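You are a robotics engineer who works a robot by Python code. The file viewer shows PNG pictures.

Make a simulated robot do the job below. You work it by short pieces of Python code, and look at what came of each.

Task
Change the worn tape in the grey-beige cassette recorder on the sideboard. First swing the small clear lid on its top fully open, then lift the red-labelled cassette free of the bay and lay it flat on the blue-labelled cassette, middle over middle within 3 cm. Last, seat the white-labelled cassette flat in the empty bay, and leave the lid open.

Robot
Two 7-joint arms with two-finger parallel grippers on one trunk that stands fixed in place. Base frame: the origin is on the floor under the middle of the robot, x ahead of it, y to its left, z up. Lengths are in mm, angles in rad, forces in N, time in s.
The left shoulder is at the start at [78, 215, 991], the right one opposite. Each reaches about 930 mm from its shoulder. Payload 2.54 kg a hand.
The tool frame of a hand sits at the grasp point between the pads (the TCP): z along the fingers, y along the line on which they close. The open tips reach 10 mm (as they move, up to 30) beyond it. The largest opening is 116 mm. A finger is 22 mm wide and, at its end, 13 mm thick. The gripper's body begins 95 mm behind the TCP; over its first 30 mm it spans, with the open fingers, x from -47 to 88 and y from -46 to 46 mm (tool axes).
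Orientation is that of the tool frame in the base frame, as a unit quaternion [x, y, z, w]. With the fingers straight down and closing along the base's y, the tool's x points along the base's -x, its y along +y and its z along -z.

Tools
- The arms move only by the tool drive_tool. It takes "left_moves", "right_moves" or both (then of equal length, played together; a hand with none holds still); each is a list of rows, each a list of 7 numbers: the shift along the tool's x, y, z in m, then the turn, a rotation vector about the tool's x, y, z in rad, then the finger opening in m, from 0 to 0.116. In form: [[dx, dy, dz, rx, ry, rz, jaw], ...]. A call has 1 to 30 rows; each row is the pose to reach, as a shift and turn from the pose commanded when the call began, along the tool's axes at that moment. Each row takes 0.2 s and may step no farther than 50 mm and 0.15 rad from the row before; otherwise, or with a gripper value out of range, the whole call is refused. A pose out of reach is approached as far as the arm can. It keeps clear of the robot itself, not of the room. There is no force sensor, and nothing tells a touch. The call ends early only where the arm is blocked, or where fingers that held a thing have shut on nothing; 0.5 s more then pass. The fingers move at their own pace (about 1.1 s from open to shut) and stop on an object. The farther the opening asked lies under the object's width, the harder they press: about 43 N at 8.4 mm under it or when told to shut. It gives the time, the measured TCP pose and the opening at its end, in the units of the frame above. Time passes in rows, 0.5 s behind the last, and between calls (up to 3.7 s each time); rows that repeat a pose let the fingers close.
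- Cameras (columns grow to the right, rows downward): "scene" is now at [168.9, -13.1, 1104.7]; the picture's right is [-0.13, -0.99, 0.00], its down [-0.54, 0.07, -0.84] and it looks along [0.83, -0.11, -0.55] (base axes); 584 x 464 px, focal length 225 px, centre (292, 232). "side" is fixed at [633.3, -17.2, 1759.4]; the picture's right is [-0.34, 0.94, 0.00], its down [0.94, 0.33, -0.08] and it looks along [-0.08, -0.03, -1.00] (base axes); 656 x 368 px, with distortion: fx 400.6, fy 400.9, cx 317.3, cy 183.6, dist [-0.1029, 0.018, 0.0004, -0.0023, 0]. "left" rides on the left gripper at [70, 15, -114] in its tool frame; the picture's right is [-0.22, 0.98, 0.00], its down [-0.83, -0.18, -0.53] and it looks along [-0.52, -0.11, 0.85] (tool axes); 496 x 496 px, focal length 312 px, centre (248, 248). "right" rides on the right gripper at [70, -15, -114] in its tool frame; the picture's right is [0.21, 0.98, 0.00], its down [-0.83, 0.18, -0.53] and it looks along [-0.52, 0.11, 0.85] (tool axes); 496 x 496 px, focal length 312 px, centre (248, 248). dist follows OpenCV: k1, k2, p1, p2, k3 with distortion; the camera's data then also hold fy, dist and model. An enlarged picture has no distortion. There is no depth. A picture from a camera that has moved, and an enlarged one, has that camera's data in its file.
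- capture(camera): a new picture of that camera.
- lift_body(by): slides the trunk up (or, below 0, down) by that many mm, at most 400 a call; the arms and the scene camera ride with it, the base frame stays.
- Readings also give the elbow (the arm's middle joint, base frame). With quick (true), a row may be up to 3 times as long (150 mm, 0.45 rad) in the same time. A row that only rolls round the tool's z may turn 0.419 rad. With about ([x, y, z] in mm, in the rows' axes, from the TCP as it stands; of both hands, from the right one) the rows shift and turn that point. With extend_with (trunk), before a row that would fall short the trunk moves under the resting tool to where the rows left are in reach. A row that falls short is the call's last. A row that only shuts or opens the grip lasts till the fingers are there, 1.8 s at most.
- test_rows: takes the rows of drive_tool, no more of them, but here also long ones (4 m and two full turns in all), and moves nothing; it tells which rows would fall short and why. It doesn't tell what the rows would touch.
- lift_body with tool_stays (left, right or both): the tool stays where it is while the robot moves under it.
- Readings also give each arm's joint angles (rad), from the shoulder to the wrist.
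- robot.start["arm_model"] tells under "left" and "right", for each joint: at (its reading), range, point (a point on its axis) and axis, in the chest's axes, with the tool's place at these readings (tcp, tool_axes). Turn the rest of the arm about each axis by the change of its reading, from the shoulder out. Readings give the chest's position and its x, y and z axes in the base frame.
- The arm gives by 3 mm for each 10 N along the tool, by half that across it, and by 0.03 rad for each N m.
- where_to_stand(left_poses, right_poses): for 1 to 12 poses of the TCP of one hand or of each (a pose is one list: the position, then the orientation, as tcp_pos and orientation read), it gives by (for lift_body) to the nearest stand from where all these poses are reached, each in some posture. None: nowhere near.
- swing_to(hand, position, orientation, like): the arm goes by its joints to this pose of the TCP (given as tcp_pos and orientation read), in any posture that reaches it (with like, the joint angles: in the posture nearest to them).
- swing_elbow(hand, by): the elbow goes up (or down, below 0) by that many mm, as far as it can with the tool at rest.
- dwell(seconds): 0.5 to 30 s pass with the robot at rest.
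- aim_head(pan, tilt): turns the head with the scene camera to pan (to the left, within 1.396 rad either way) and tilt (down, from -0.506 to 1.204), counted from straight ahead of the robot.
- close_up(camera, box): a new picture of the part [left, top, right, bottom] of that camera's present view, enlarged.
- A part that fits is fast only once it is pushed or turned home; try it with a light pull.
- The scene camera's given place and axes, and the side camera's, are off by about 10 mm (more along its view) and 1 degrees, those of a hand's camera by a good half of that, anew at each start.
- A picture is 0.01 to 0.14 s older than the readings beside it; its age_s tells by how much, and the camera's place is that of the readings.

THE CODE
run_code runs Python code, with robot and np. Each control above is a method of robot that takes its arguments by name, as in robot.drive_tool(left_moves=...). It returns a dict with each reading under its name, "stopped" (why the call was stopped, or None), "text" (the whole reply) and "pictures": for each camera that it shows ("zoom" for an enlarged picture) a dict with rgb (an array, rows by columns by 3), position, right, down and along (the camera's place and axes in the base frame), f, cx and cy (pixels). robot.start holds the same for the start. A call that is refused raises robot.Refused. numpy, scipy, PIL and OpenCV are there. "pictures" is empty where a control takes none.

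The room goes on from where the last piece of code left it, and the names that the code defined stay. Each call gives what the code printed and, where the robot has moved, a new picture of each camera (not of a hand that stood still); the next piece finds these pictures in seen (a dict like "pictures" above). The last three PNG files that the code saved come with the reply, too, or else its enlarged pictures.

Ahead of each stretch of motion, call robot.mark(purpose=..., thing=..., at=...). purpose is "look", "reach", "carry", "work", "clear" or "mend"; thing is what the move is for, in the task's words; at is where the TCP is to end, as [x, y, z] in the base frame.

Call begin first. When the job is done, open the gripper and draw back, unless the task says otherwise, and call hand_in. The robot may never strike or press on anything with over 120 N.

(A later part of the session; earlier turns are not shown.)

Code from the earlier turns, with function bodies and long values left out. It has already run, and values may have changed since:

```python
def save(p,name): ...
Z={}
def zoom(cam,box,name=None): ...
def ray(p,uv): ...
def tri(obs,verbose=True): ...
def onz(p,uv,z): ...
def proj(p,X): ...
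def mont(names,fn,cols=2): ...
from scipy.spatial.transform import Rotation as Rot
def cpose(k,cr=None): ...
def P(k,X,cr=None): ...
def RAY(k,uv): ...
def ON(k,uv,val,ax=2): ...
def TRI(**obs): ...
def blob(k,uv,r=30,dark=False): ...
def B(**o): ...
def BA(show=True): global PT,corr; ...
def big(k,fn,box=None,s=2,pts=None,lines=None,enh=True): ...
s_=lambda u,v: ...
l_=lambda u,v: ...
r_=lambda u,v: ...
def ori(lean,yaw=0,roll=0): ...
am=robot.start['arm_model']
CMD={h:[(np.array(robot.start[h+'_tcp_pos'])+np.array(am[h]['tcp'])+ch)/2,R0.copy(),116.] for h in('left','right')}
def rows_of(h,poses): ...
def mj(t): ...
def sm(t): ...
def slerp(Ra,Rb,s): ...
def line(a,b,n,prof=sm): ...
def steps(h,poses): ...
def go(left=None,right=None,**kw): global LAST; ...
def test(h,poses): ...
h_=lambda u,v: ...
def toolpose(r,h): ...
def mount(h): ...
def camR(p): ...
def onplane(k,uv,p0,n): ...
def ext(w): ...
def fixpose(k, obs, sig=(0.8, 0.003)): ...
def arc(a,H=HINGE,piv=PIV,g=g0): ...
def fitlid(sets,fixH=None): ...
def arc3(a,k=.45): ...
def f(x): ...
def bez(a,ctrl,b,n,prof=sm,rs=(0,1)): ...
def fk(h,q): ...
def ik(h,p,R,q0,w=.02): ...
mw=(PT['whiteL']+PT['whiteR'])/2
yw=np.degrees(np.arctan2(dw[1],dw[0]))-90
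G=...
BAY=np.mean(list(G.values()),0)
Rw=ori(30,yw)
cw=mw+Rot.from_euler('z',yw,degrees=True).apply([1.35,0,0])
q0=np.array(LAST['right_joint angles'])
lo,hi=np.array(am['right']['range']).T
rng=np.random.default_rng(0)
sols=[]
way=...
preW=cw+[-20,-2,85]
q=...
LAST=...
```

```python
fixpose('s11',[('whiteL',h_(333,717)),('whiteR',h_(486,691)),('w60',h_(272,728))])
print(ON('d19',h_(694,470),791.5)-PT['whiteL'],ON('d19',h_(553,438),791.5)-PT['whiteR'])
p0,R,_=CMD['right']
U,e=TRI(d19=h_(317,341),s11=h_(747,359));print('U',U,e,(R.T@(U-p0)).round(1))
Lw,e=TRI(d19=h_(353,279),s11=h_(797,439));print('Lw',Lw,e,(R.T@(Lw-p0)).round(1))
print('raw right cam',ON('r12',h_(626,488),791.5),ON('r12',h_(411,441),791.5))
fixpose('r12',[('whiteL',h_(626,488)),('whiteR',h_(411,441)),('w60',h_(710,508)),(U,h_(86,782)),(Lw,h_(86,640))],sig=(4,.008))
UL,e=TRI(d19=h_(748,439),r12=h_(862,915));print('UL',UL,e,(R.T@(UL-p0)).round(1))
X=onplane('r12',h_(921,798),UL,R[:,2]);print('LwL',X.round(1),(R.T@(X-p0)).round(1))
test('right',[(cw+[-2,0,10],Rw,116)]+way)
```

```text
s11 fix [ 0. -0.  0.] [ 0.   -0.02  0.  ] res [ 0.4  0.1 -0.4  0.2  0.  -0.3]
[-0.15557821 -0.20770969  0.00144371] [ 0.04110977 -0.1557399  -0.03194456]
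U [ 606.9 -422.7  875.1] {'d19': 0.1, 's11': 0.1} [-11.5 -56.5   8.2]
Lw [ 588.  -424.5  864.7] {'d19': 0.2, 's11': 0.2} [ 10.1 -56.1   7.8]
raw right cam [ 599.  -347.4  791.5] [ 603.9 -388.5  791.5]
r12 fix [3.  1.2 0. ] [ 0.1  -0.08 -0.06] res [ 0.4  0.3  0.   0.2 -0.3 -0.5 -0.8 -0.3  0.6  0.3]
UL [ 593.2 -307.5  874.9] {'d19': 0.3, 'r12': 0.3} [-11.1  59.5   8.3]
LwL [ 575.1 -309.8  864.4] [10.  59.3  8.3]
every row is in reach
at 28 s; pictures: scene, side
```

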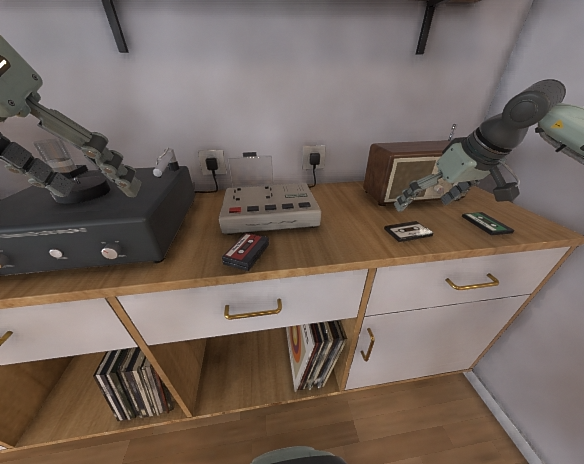

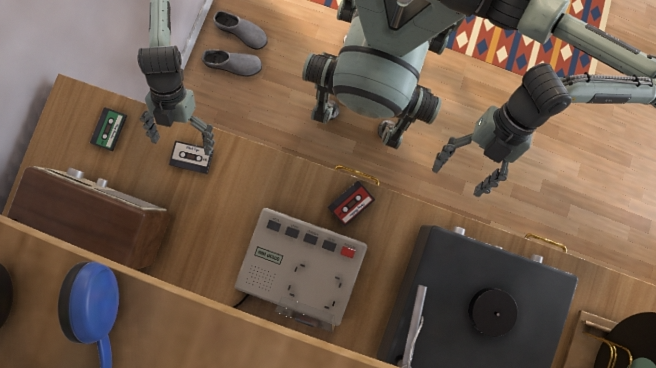

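```python
gW=np.array([605.1,-367.9,799.6])
path=bez(CMD['right'],[gW+[-3,0,30]],(gW,Rw,116),7)
r=go(right=path+[(gW,Rw,95.5)])
assert 96.5<r['right_grip_width']<103
Q=Rot.from_euler('z',0.08-yw,degrees=True);offR=np.array([0,1.5,0])
seat=np.r_[BAY[:2],848.0]+Q.apply(gW+offR-cw)-offR;Rb=ori(30,0.08);print('seat',seat)
robot.mark(purpose='carry',thing='white-labelled cassette into the empty bay',at=seat.round().tolist())
path=bez(CMD['right'],[gW+[0,0,115],gW+[10,30,125],seat+[-25,-30,55],seat+[0,5,70]],(seat+[0,0,15],Rb,95.5),20,rs=(.1,.85))
print(steps('right',path),[p[0].round().tolist() for p in path])
r=go(right=path)
zoom('right',[85,75,415,405],'r13');zoom('side',[278,255,352,315],'d20');zoom('scene',[222,165,286,215],'s12');zoom('left',[165,225,265,325],'l13')
big('r13','m1.png');big('d20','m2.png');big('s12','m3.png');
```

```text
right cmd [ 605.1 -367.9  799.6] err [-0.2  0.2  1.8] rot err deg [ 0.11 -0.07  0.05]
stopped: None
time_s: 31.2
left_tcp_pos: [469.4, 213.4, 1009.8]
left_orientation: [0.085, 0.962, -0.023, 0.257]
left_grip_width: 82.0
left_joint angles: [2.361, 1.117, -1.703, 2.18, 1.778, -1.518, 0.904]
left_elbow: [199.0, 519.7, 1113.7]
right_tcp_pos: [604.9, -367.7, 801.4]
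right_orientation: [-0.056, 0.964, 0.016, 0.259]
right_grip_width: 100.3
right_joint angles: [0.904, 1.196, -0.719, 1.864, -1.946, 1.363, -2.719]
right_elbow: [198.2, -534.5, 918.7]
right joints allow a turn about the tool's z of: [6.283, -0.175]
trunk travel left (down, up): [-228.0, 61.0]
chest position: [48.1, 1.2, 991.6]
chest axes: [[1.0, 0.0, 0.0002], [0.0, 1.0, -0.0001], [-0.0002, 0.0001, 1.0]]
head pan, tilt: [-0.129, 0.578]
seat [788.55137189  25.58672201 856.08474957]
(np.float64(38.88275657861577), 0.011386149523251742) [[605.0, -368.0, 803.0], [605.0, -368.0, 814.0], [606.0, -366.0, 831.0], [608.0, -361.0, 853.0], [614.0, -346.0, 874.0], [625.0, -321.0, 890.0], [638.0, -291.0, 900.0], [652.0, -258.0, 906.0], [668.0, -224.0, 910.0], [684.0, -188.0, 913.0], [700.0, -153.0, 914.0], [716.0, -119.0, 914.0], [732.0, -85.0, 914.0], [746.0, -55.0, 912.0], [760.0, -27.0, 910.0], [772.0, -3.0, 906.0], [782.0, 16.0, 898.0], [787.0, 25.0, 886.0], [788.0, 26.0, 875.0], [789.0, 26.0, 871.0]]
right cmd [788.6  25.6 871.1] err [ 0.4  0.6 -1. ] rot err deg [ 0.14 -0.13 -0.16]
stopped: None
time_s: 35.5
left_tcp_pos: [469.6, 213.3, 1009.8]
left_orientation: [0.085, 0.962, -0.023, 0.257]
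left_grip_width: 82.0
left_joint angles: [2.363, 1.115, -1.7, 2.176, 1.782, -1.522, 0.902]
left_elbow: [200.4, 519.4, 1112.1]
right_tcp_pos: [789.0, 26.2, 870.1]
right_orientation: [0.001, 0.966, 0.001, 0.26]
right_grip_width: 100.3
right_joint angles: [1.503, -0.019, -1.073, 0.845, -2.33, 1.503, -2.403]
right_elbow: [426.8, -191.3, 974.8]
right joints allow a turn about the tool's z of: [5.585, -0.698]
trunk travel left (down, up): [-228.0, 61.0]
chest position: [48.0, -0.4, 989.3]
chest axes: [[1.0, 0.0, -0.0001], [0.0, 1.0, 0.0], [0.0001, 0.0, 1.0]]
head pan, tilt: [-0.129, 0.578]
at 36 s; pictures: scene, right, side, m1.png, m2.png, m3.png
```

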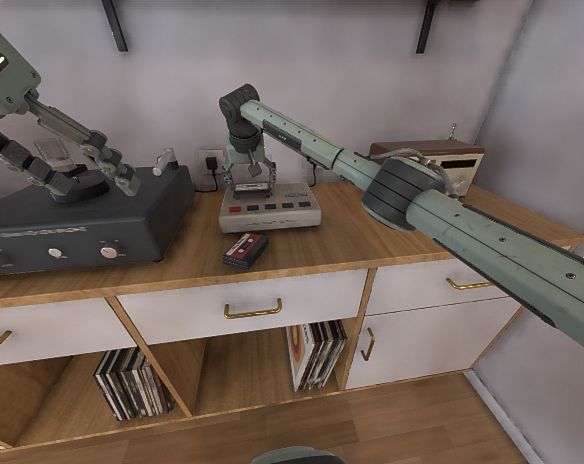

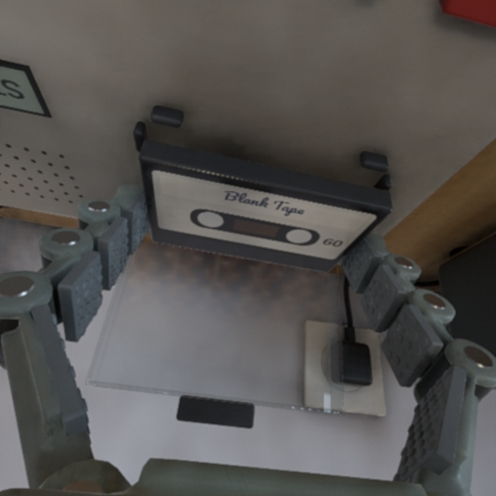

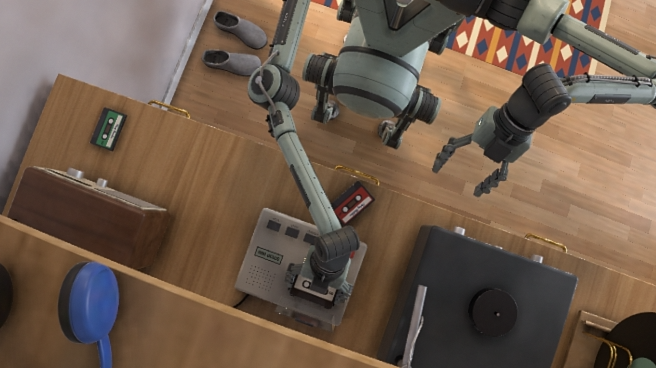

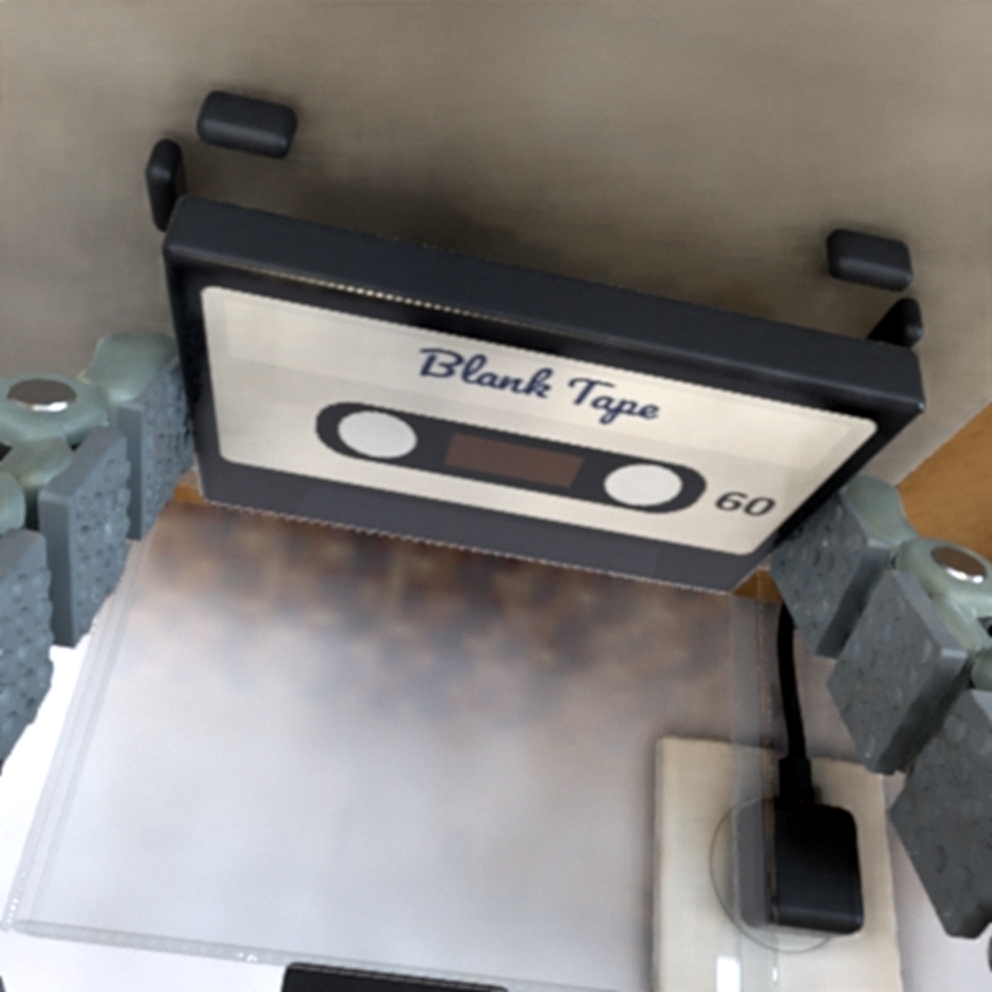

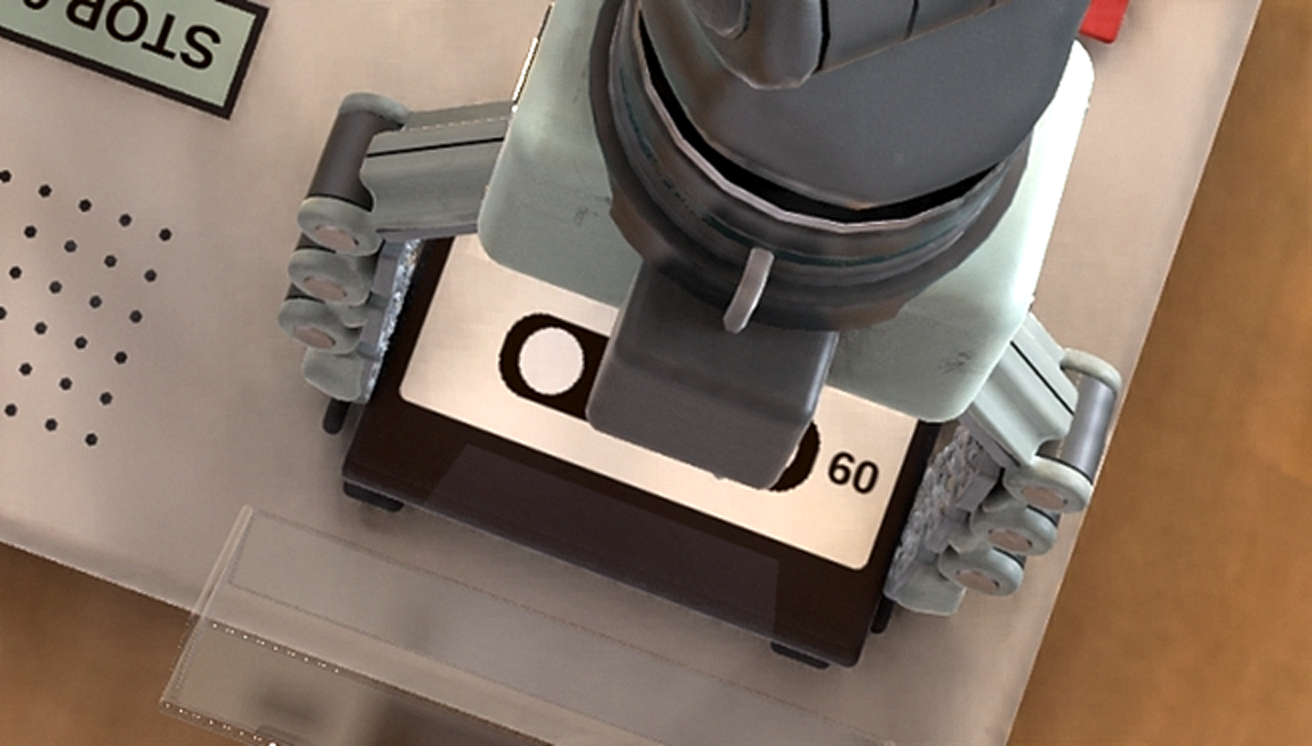

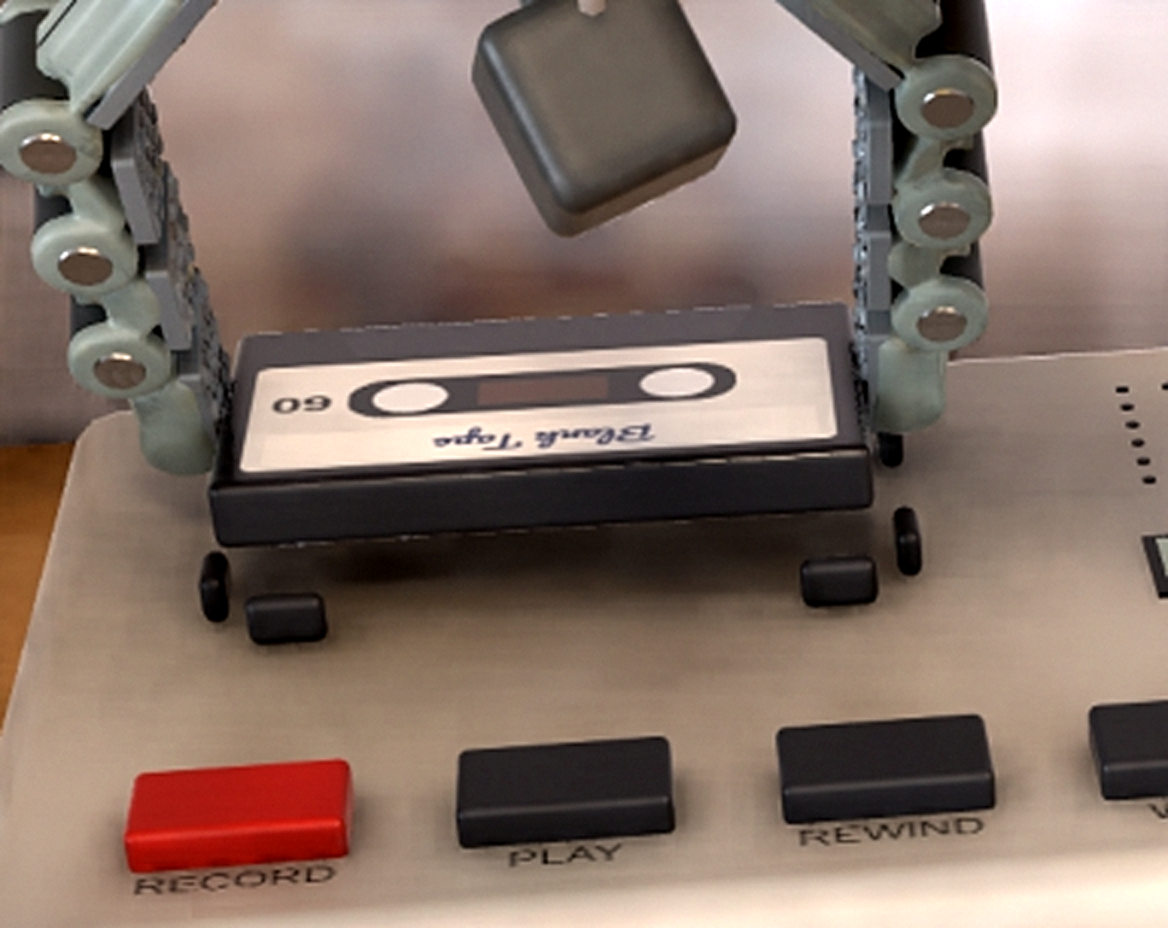

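```python
fixpose('s12',[(G[n],h_(*uv)) for n,uv in dict(gFR=(839,581),gRF=(907,541),gFL=(286,619),gLF=(214,586)).items()])
pts={}
for nm,o in dict(reelR=dict(d20=h_(551,361),s12=h_(676,381)),w60=dict(d20=h_(853,473),s12=h_(302,404)),labR=dict(d20=h_(397,396),s12=h_(828,337)),labL=dict(d20=h_(865,571),s12=h_(257,368)),BR=dict(d20=h_(339,476),s12=h_(847,301)),BL=dict(d20=h_(855,670),s12=h_(240,335))).items():
    pts[nm],e=TRI(**o);print(nm,(pts[nm]-BAY).round(1),e)
zt=np.mean([pts[n][2] for n in('reelR','w60','labR','labL')]);print('top z',zt)
print('reelL',ON('s12',h_(410,397),zt)-BAY)
Z['r13']['position']=Z['r13']['position']+[3,1,0]
fixpose('r13',[(G['gFR'],h_(247,124)),(G['gFL'],h_(870,260)),(G['gRF'],h_(166,186)),(pts['reelR'],h_(377,434)),(pts['w60'],h_(745,504)),(pts['labR'],h_(219,459)),(pts['labL'],h_(748,556))],sig=(3,.008))
for nm,o in dict(reelL=dict(r13=h_(643,485),s12=h_(410,397)),FRtop=dict(r13=h_(161,249),s12=h_(872,447)),FLtop=dict(r13=h_(927,404),s12=h_(207,485)),FRbot=dict(r13=h_(181,193),s12=h_(874,506)),FLbot=dict(r13=h_(916,348),s12=h_(215,548)),labFR=dict(r13=h_(199,285),s12=h_(837,438)),labFL=dict(r13=h_(881,420),s12=h_(238,474))).items():
    X,e=TRI(**o);print(nm,(X-BAY).round(1),e,'on top plane',(ON('r13',o['r13'],zt)-BAY).round(1),(ON('s12',o['s12'],zt)-BAY).round(1))
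```

```text
s12 fix [ 0. -0.  0.] [-0.02 -0.01 -0.  ] res [ 0.  -0.1 -0.  -0.  -0.4 -0.4  0.4  0.5]
reelR [ -1.7 -19.7  20.8] {'d20': 0.1, 's12': 0.1}
w60 [-1.4 38.6 20.7] {'d20': 0.0, 's12': 0.0}
labR [ 13.7 -44.2  20.7] {'d20': 0.2, 's12': 0.2}
labL [14.2 46.5 21.1] {'d20': 0.0, 's12': 0.0}
BR [ 30.8 -48.7  20.3] {'d20': 0.4, 's12': 0.4}
BL [31.5 50.5 20.3] {'d20': 0.2, 's12': 0.2}
top z 861.8249999999999
reelL [-1.5625 21.875  20.8   ]
r13 fix [-2.3  0.7  1.7] [ 0.14 -0.06  0.15] res [-0.2 -0.2 -0.2 -0.1  0.5 -0.1 -0.2  0.9 -0.3 -0.  -0.3 -0.5  0.8 -0. ]
reelL [-1.7 21.9 20.9] {'r13': 0.0, 's12': 0.0} on top plane [-1.7 21.9 20.8] [-1.6 21.9 20.8]
FRtop [-31.8 -48.4  19.8] {'r13': 0.4, 's12': 0.4} on top plane [-33.4 -47.6  20.8] [-33.7 -48.6  20.8]
FLtop [-31.8  50.7  20.1] {'r13': 0.6, 's12': 0.6} on top plane [-33.3  49.3  20.8] [-32.2  50.9  20.8]
FRbot [-31.8 -48.2  10.3] {'r13': 0.2, 's12': 0.2} on top plane [-42.9 -44.3  20.8] [-56.3 -47.6  20.8]
FLbot [-30.5  51.2   9.6] {'r13': 0.5, 's12': 0.5} on top plane [-42.8  41.8  20.8] [-56.1  48.   20.8]
labFR [-27.6 -43.7  20.2] {'r13': 0.1, 's12': 0.1} on top plane [-28.3 -43.6  20.8] [-29.3 -43.5  20.8]
labFL [-27.2  46.7  20.1] {'r13': 0.2, 's12': 0.2} on top plane [-28.3  45.8  20.8] [-28.7  46.6  20.8]
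at 36 s; pictures: none, as the robot has not moved
```

```python
hov=CMD['right'][0].copy();Rb2=ori(30,.22)
r=go(right=[(hov+[.2,-.7,-1.5],Rb2,95.5),(hov+[.3,-1.1,-4],Rb2,95.5),(hov+[.3,-1.1,-6.3],Rb2,95.5)])
zoom('right',[85,75,415,405],'r14');zoom('side',[278,255,352,315],'d21');zoom('scene',[222,165,286,215],'s13')
big('r14','m1.png');big('d21','m2.png');big('s13','m3.png');
```

```text
right cmd [788.9  24.5 864.8] err [ 0.2 -1.3 -0.3] rot err deg [ 0.16 -0.13  0.06]
stopped: None
time_s: 36.4
left_tcp_pos: [469.6, 213.3, 1009.7]
left_orientation: [0.085, 0.962, -0.023, 0.257]
left_grip_width: 82.0
left_joint angles: [2.363, 1.115, -1.7, 2.176, 1.782, -1.522, 0.902]
left_elbow: [200.4, 519.4, 1112.1]
right_tcp_pos: [789.1, 23.2, 864.5]
right_orientation: [-0.002, 0.966, 0.002, 0.26]
right_grip_width: 100.3
right_joint angles: [1.492, -0.01, -1.077, 0.857, -2.328, 1.494, -2.407]
right_elbow: [427.1, -197.8, 970.0]
right joints allow a turn about the tool's z of: [5.585, -0.698]
trunk travel left (down, up): [-228.0, 61.0]
chest position: [48.0, -0.4, 989.3]
chest axes: [[1.0, 0.0, -0.0001], [0.0, 1.0, 0.0001], [0.0001, -0.0001, 1.0]]
head pan, tilt: [-0.129, 0.578]
at 36 s; pictures: scene, right, side, m1.png, m2.png, m3.png
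```

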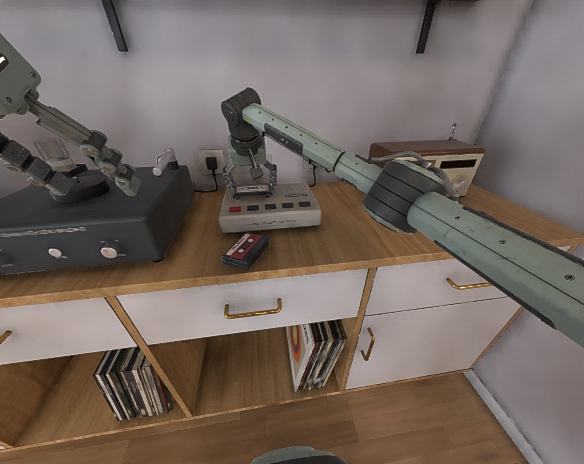

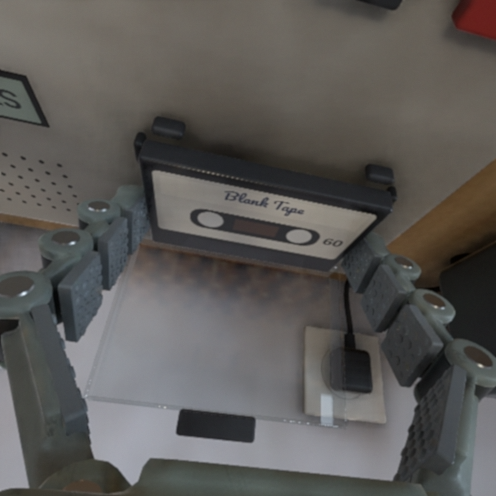

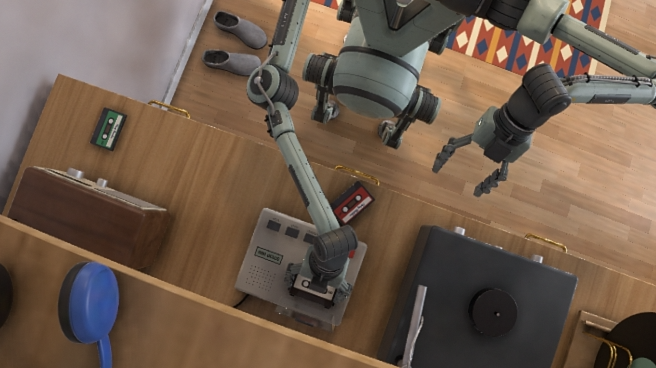

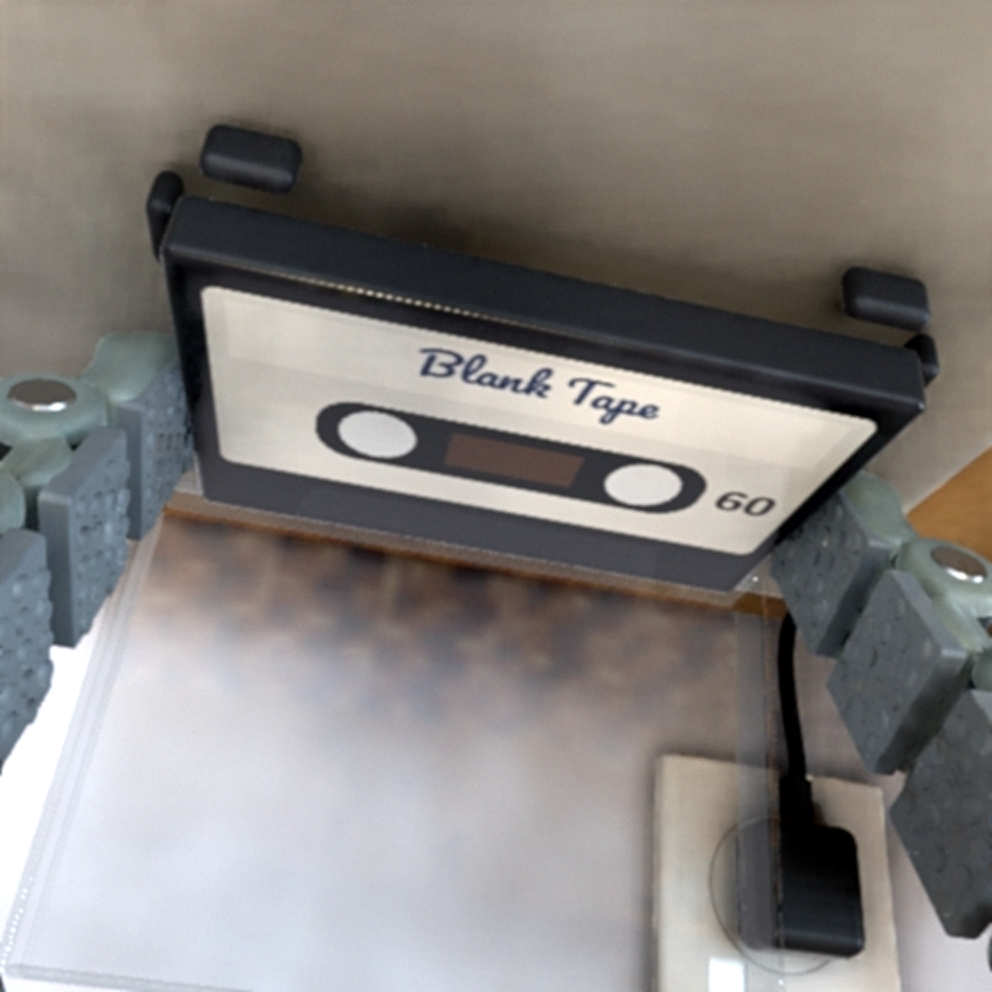

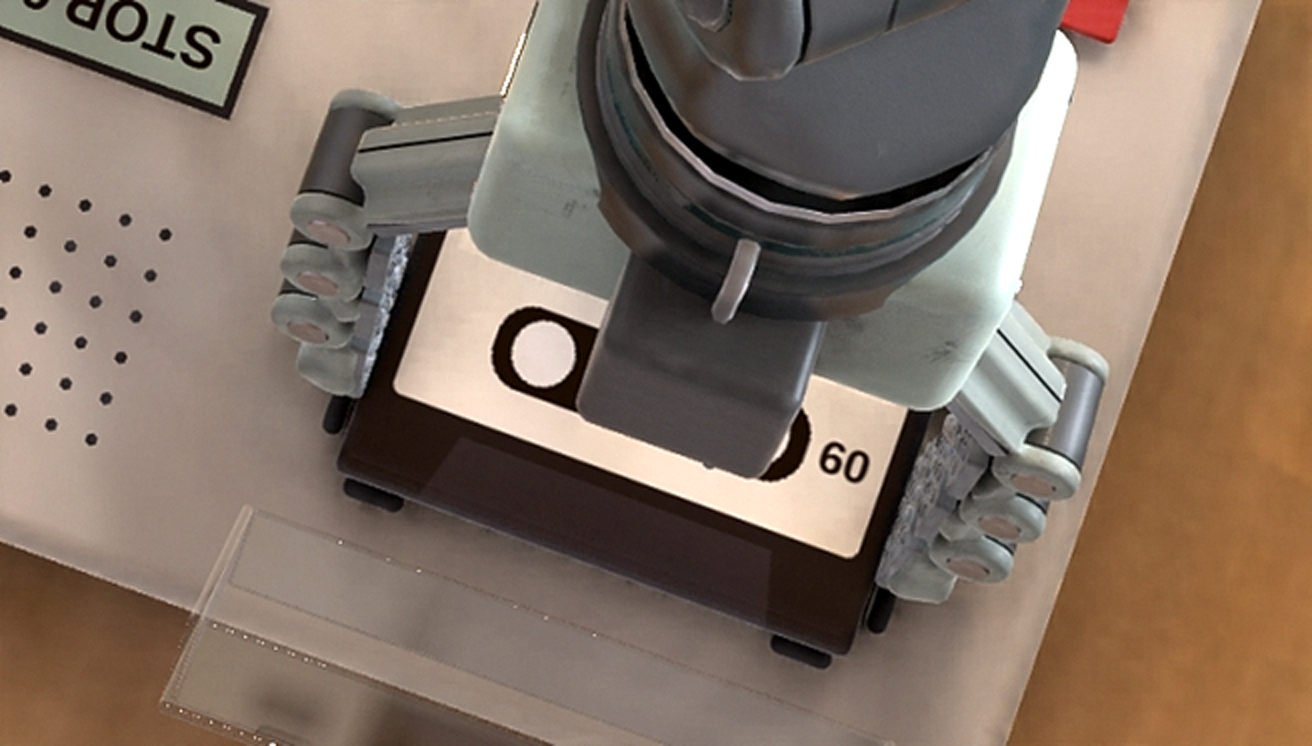

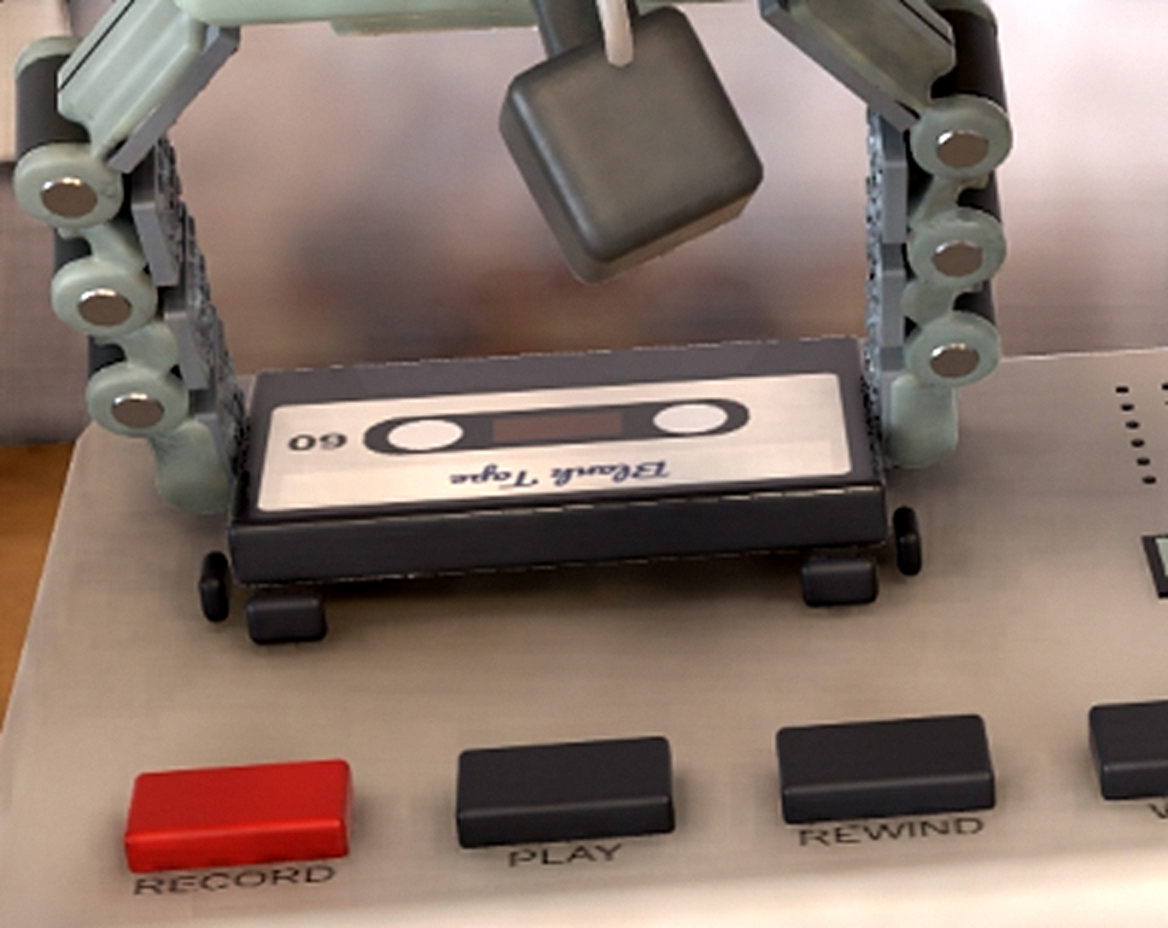

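```python
fixpose('s13',[(G[n],h_(*uv)) for n,uv in dict(gFR=(839,581),gRF=(907,541),gFL=(286,619),gLF=(214,586)).items()])
for nm,o in dict(reelR=dict(d21=h_(543,354),s13=h_(690,418)),w60=dict(d21=h_(844,463),s13=h_(318,443)),labR=dict(d21=h_(391,391),s13=h_(840,373)),labL=dict(d21=h_(856,560),s13=h_(272,406))).items():
    X,e=TRI(**o);print(nm,(X-BAY).round(1),e,'moved',(X-pts[nm]).round(1))
```

```text
s13 fix [0. 0. 0.] [-0.02 -0.01  0.01] res [ 0.  -0.1 -0.  -0.  -0.4 -0.4  0.4  0.5]
reelR [ -1.3 -21.3  14.3] {'d21': 0.1, 's13': 0.1} moved [ 0.4 -1.6 -6.5]
w60 [-1.4 37.  14.1] {'d21': 0.0, 's13': 0.0} moved [ 0.  -1.6 -6.6]
labR [ 14.4 -45.6  14.2] {'d21': 0.3, 's13': 0.3} moved [ 0.7 -1.4 -6.5]
labL [14.1 45.  14.6] {'d21': 0.0, 's13': 0.0} moved [-0.1 -1.5 -6.5]
at 36 s; pictures: none, as the robot has not moved
```

```python
c=CMD['right'];home=c[0]+[0,.3,-8.6]
r=go(right=line(c,(home,Rb2,95.5),4))
zoom('side',[278,255,352,315],'d22');zoom('scene',[222,165,286,215],'s14')
exp=[np.r_[BAY[:2],848]+d for d in([-1.35,-20.8,0],[-1.35,20.8,0])]
big('d22','m2.png',pts=exp);big('s14','m3.png',pts=exp);
```

```text
right cmd [788.9  24.8 856.2] err [ 0.8 -0.8  1.8] rot err deg [ 0.16 -0.13  0.06]
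stopped: None
time_s: 37.5
left_tcp_pos: [469.4, 213.3, 1009.9]
left_orientation: [0.085, 0.962, -0.023, 0.257]
left_grip_width: 82.0
left_joint angles: [2.363, 1.115, -1.7, 2.176, 1.782, -1.522, 0.902]
left_elbow: [200.4, 519.4, 1112.1]
right_tcp_pos: [789.7, 24.0, 858.0]
right_orientation: [-0.002, 0.966, 0.002, 0.26]
right_grip_width: 100.3
right_joint angles: [1.48, -0.007, -1.084, 0.862, -2.33, 1.485, -2.403]
right_elbow: [428.5, -194.0, 966.3]
right joints allow a turn about the tool's z of: [5.585, -0.698]
trunk travel left (down, up): [-228.0, 61.0]
chest position: [47.8, -0.4, 989.3]
chest axes: [[1.0, 0.0, 0.0002], [0.0, 1.0, 0.0], [-0.0002, 0.0, 1.0]]
head pan, tilt: [-0.129, 0.578]
at 38 s; pictures: scene, right, side, m2.png, m3.png
```

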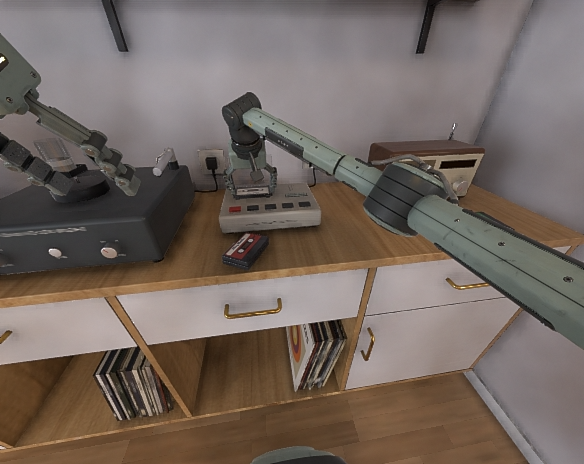

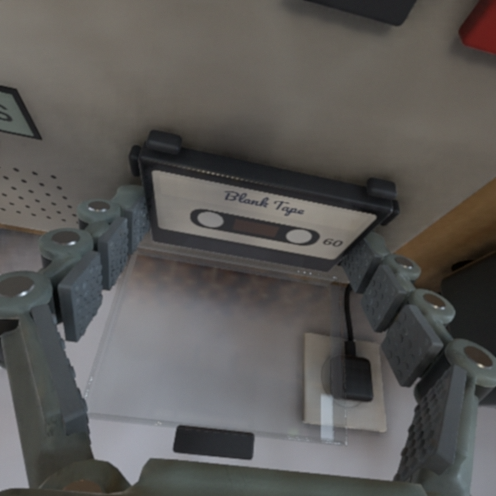

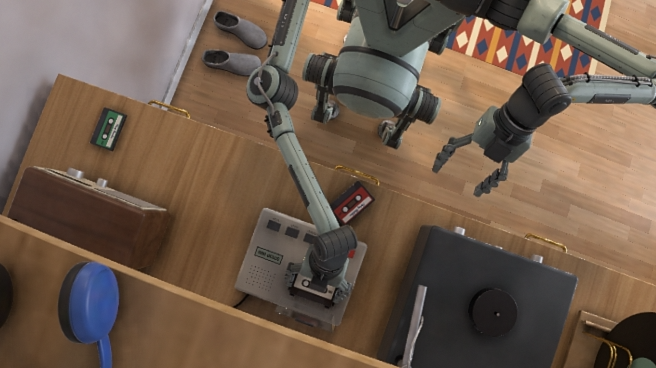

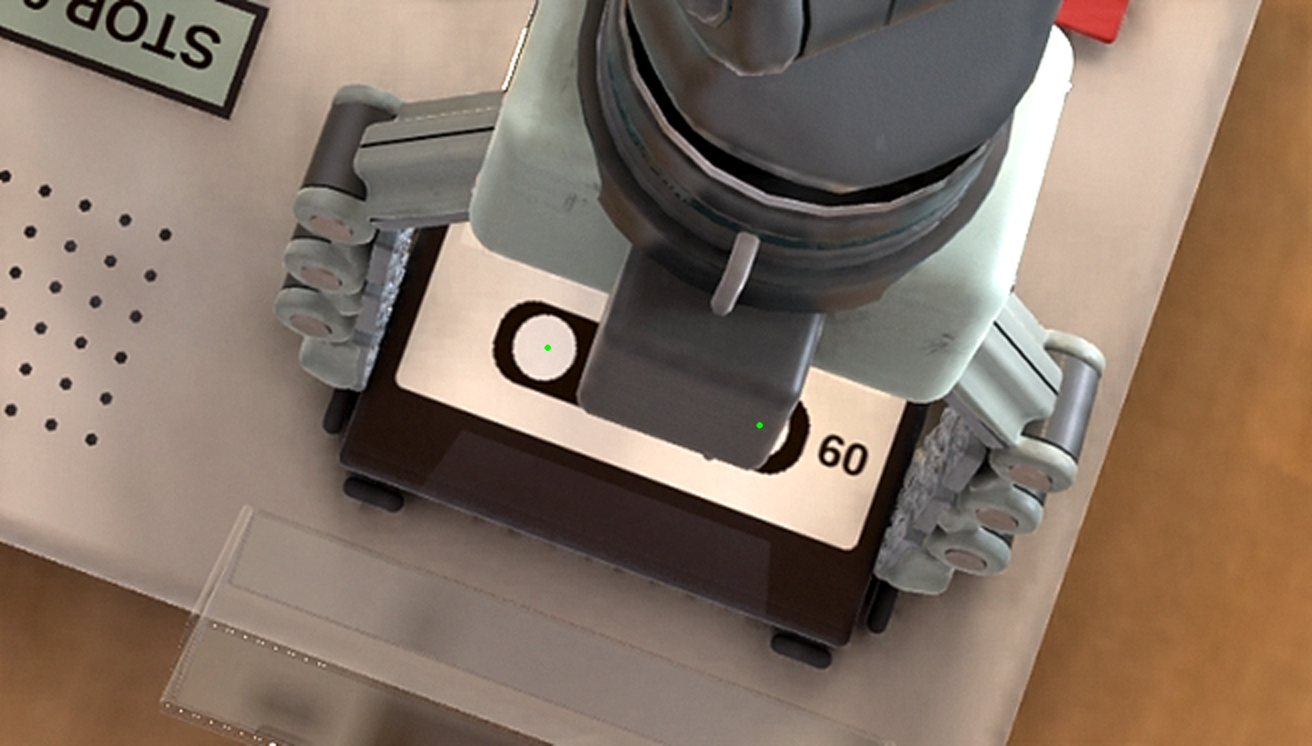

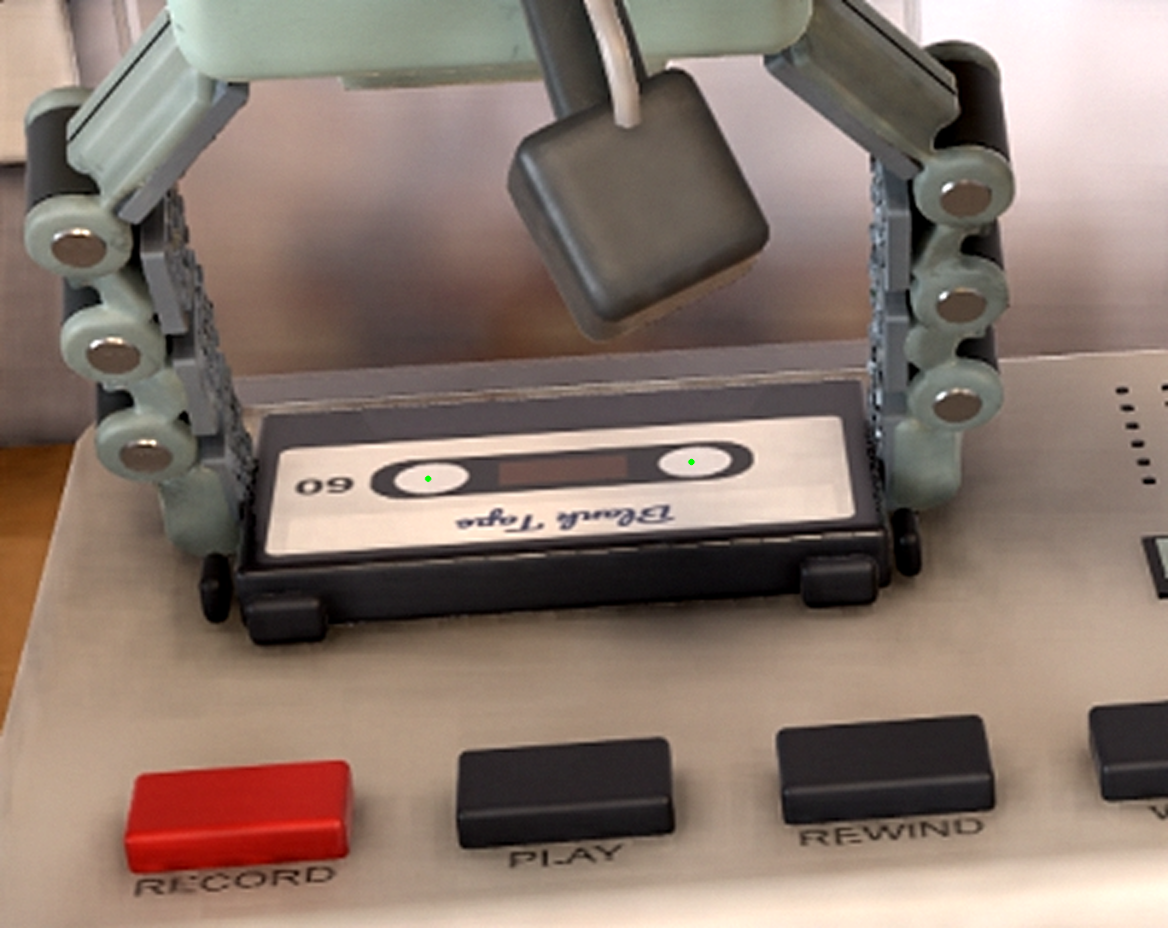

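```python
parkR=np.array([540,-200,1010.])
robot.mark(purpose='clear',thing='white-labelled cassette',at=parkR.tolist())
path=[(home,Rb2,116)]+bez((home,Rb2,116),[home+[-20,0,100]],(parkR,ori(30,5),116),13,rs=(.25,1));print(steps('right',path))
r=go(right=path)
zoom('side',[225,170,400,340],'d23');zoom('scene',[205,145,325,280],'s15');zoom('side',[270,255,360,340],'d24')
big('d23','m1.png');big('s15','m2.png');big('d24','m3.png',pts=exp);
```

```text
(np.float64(44.437847780242286), 0.012809567456269592)
right cmd [ 540. -200. 1010.] err [-0.1 -0.2  1.9] rot err deg [ 0.22  0.07 -0.07]
stopped: None
time_s: 41.3
left_tcp_pos: [469.4, 213.3, 1009.9]
left_orientation: [0.085, 0.962, -0.024, 0.257]
left_grip_width: 82.0
left_joint angles: [2.361, 1.117, -1.702, 2.178, 1.78, -1.52, 0.904]
left_elbow: [199.8, 520.4, 1110.9]
right_tcp_pos: [539.9, -200.2, 1011.9]
right_orientation: [-0.041, 0.965, 0.013, 0.258]
right_grip_width: 115.9
right_joint angles: [1.768, 0.909, -1.107, 1.981, -1.649, 1.794, -2.194]
right_elbow: [301.1, -479.8, 1043.8]
right joints allow a turn about the tool's z of: [5.236, -0.698]
trunk travel left (down, up): [-228.0, 61.0]
chest position: [48.2, 1.0, 991.3]
chest axes: [[1.0, 0.0, 0.0001], [0.0, 1.0, 0.0001], [-0.0001, -0.0001, 1.0]]
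head pan, tilt: [-0.129, 0.578]
at 41 s; pictures: scene, right, side, m1.png, m2.png, m3.png
```

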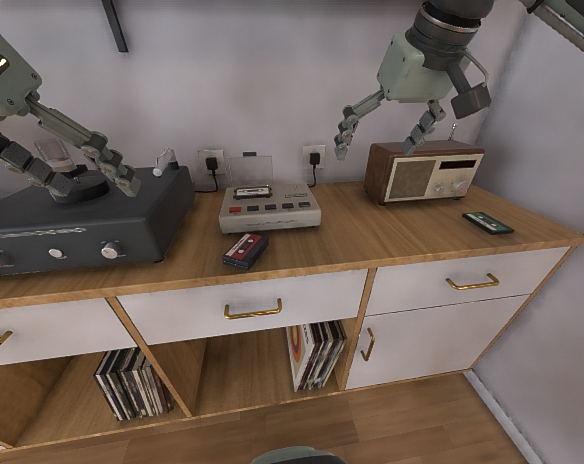

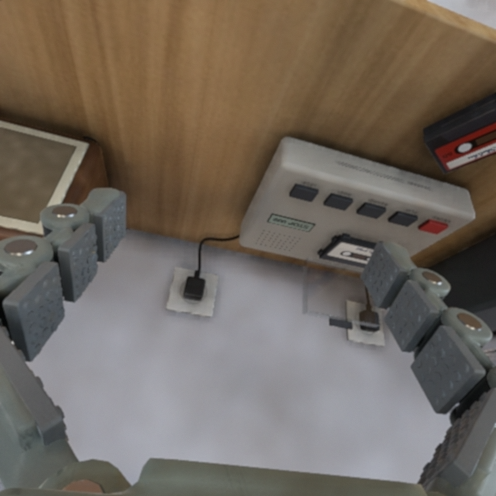

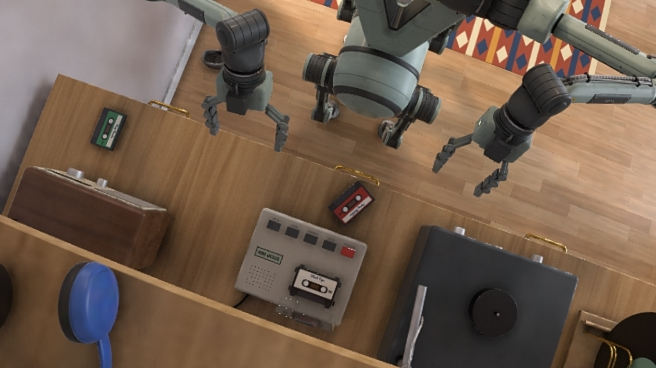

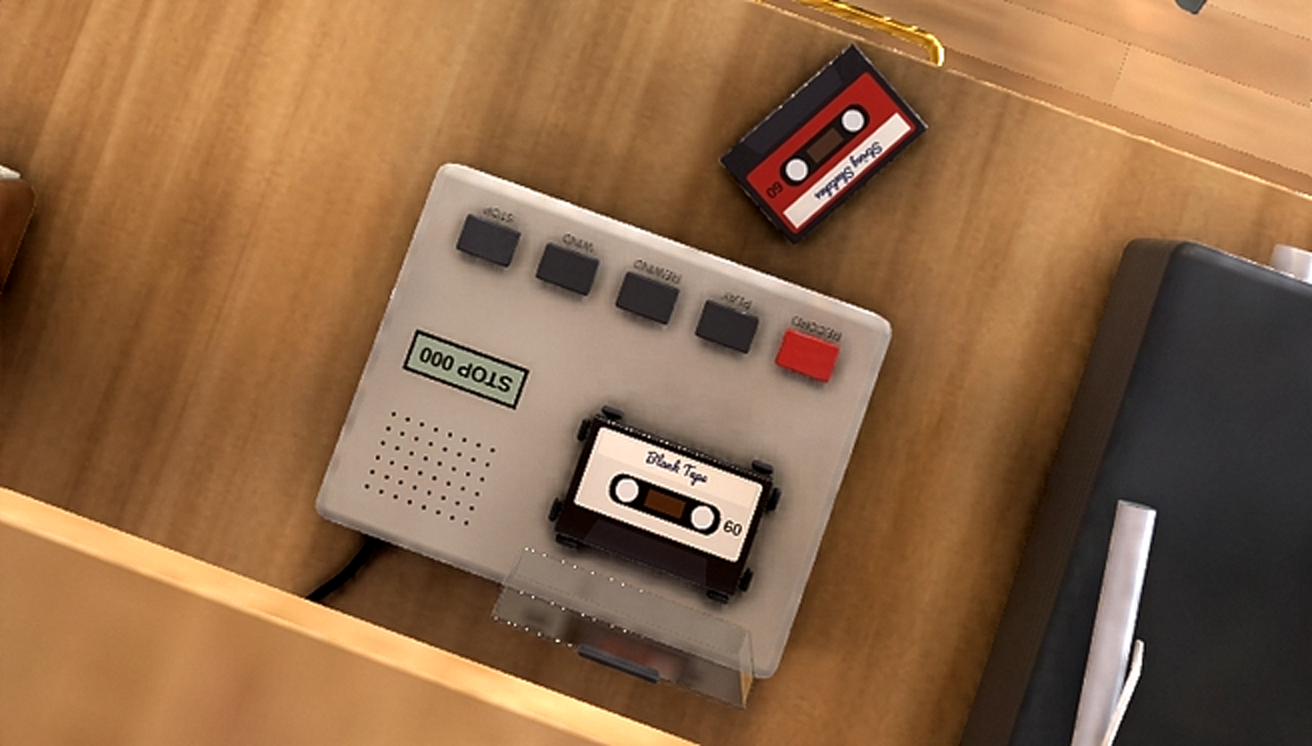

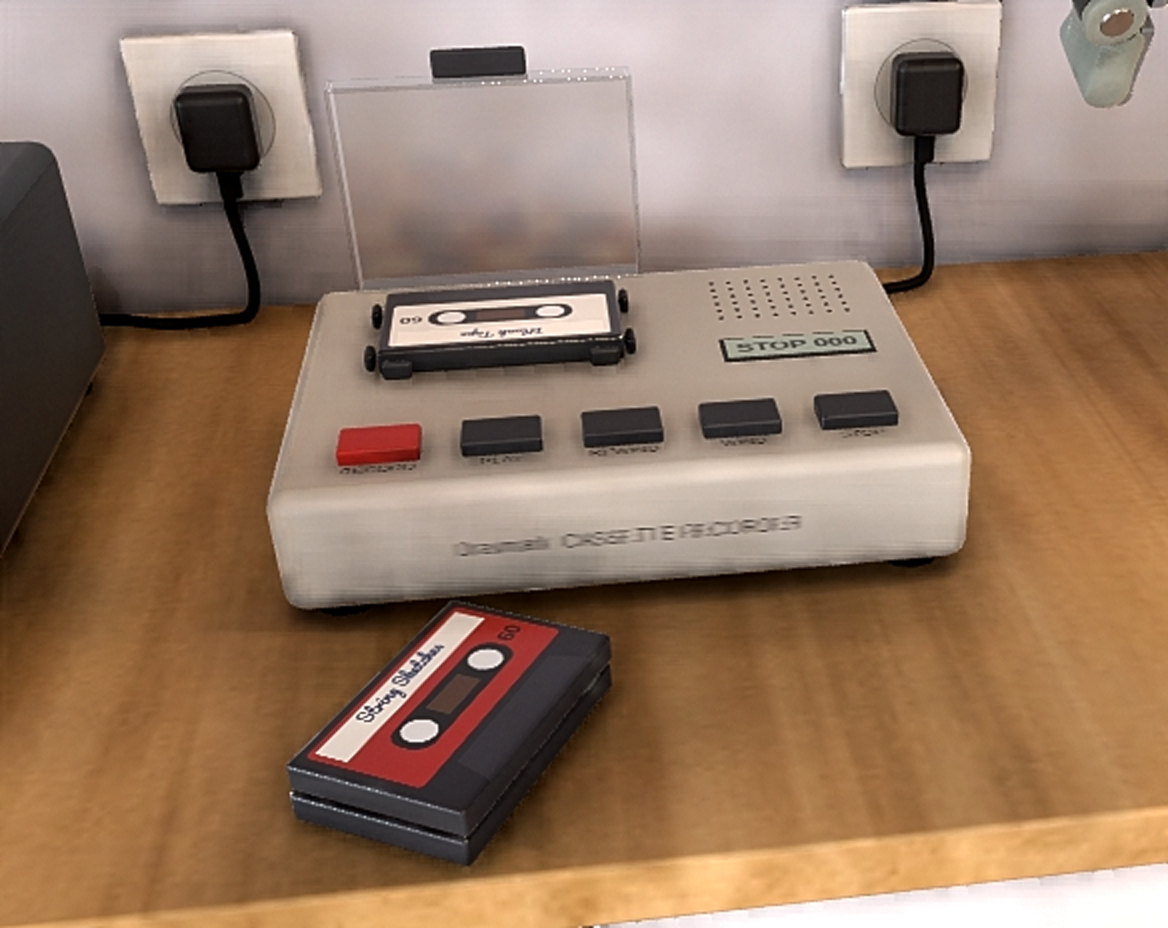

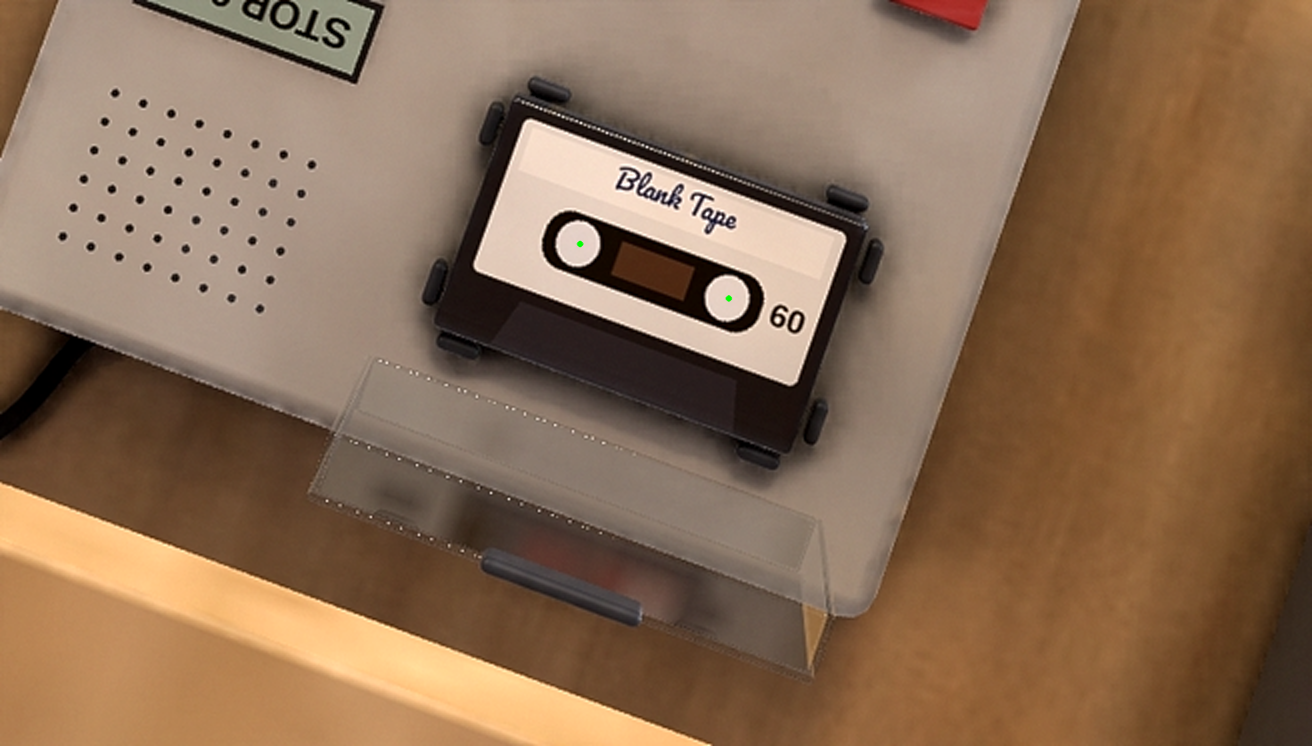

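Request:
hand_in()

```text
Handed in.
```

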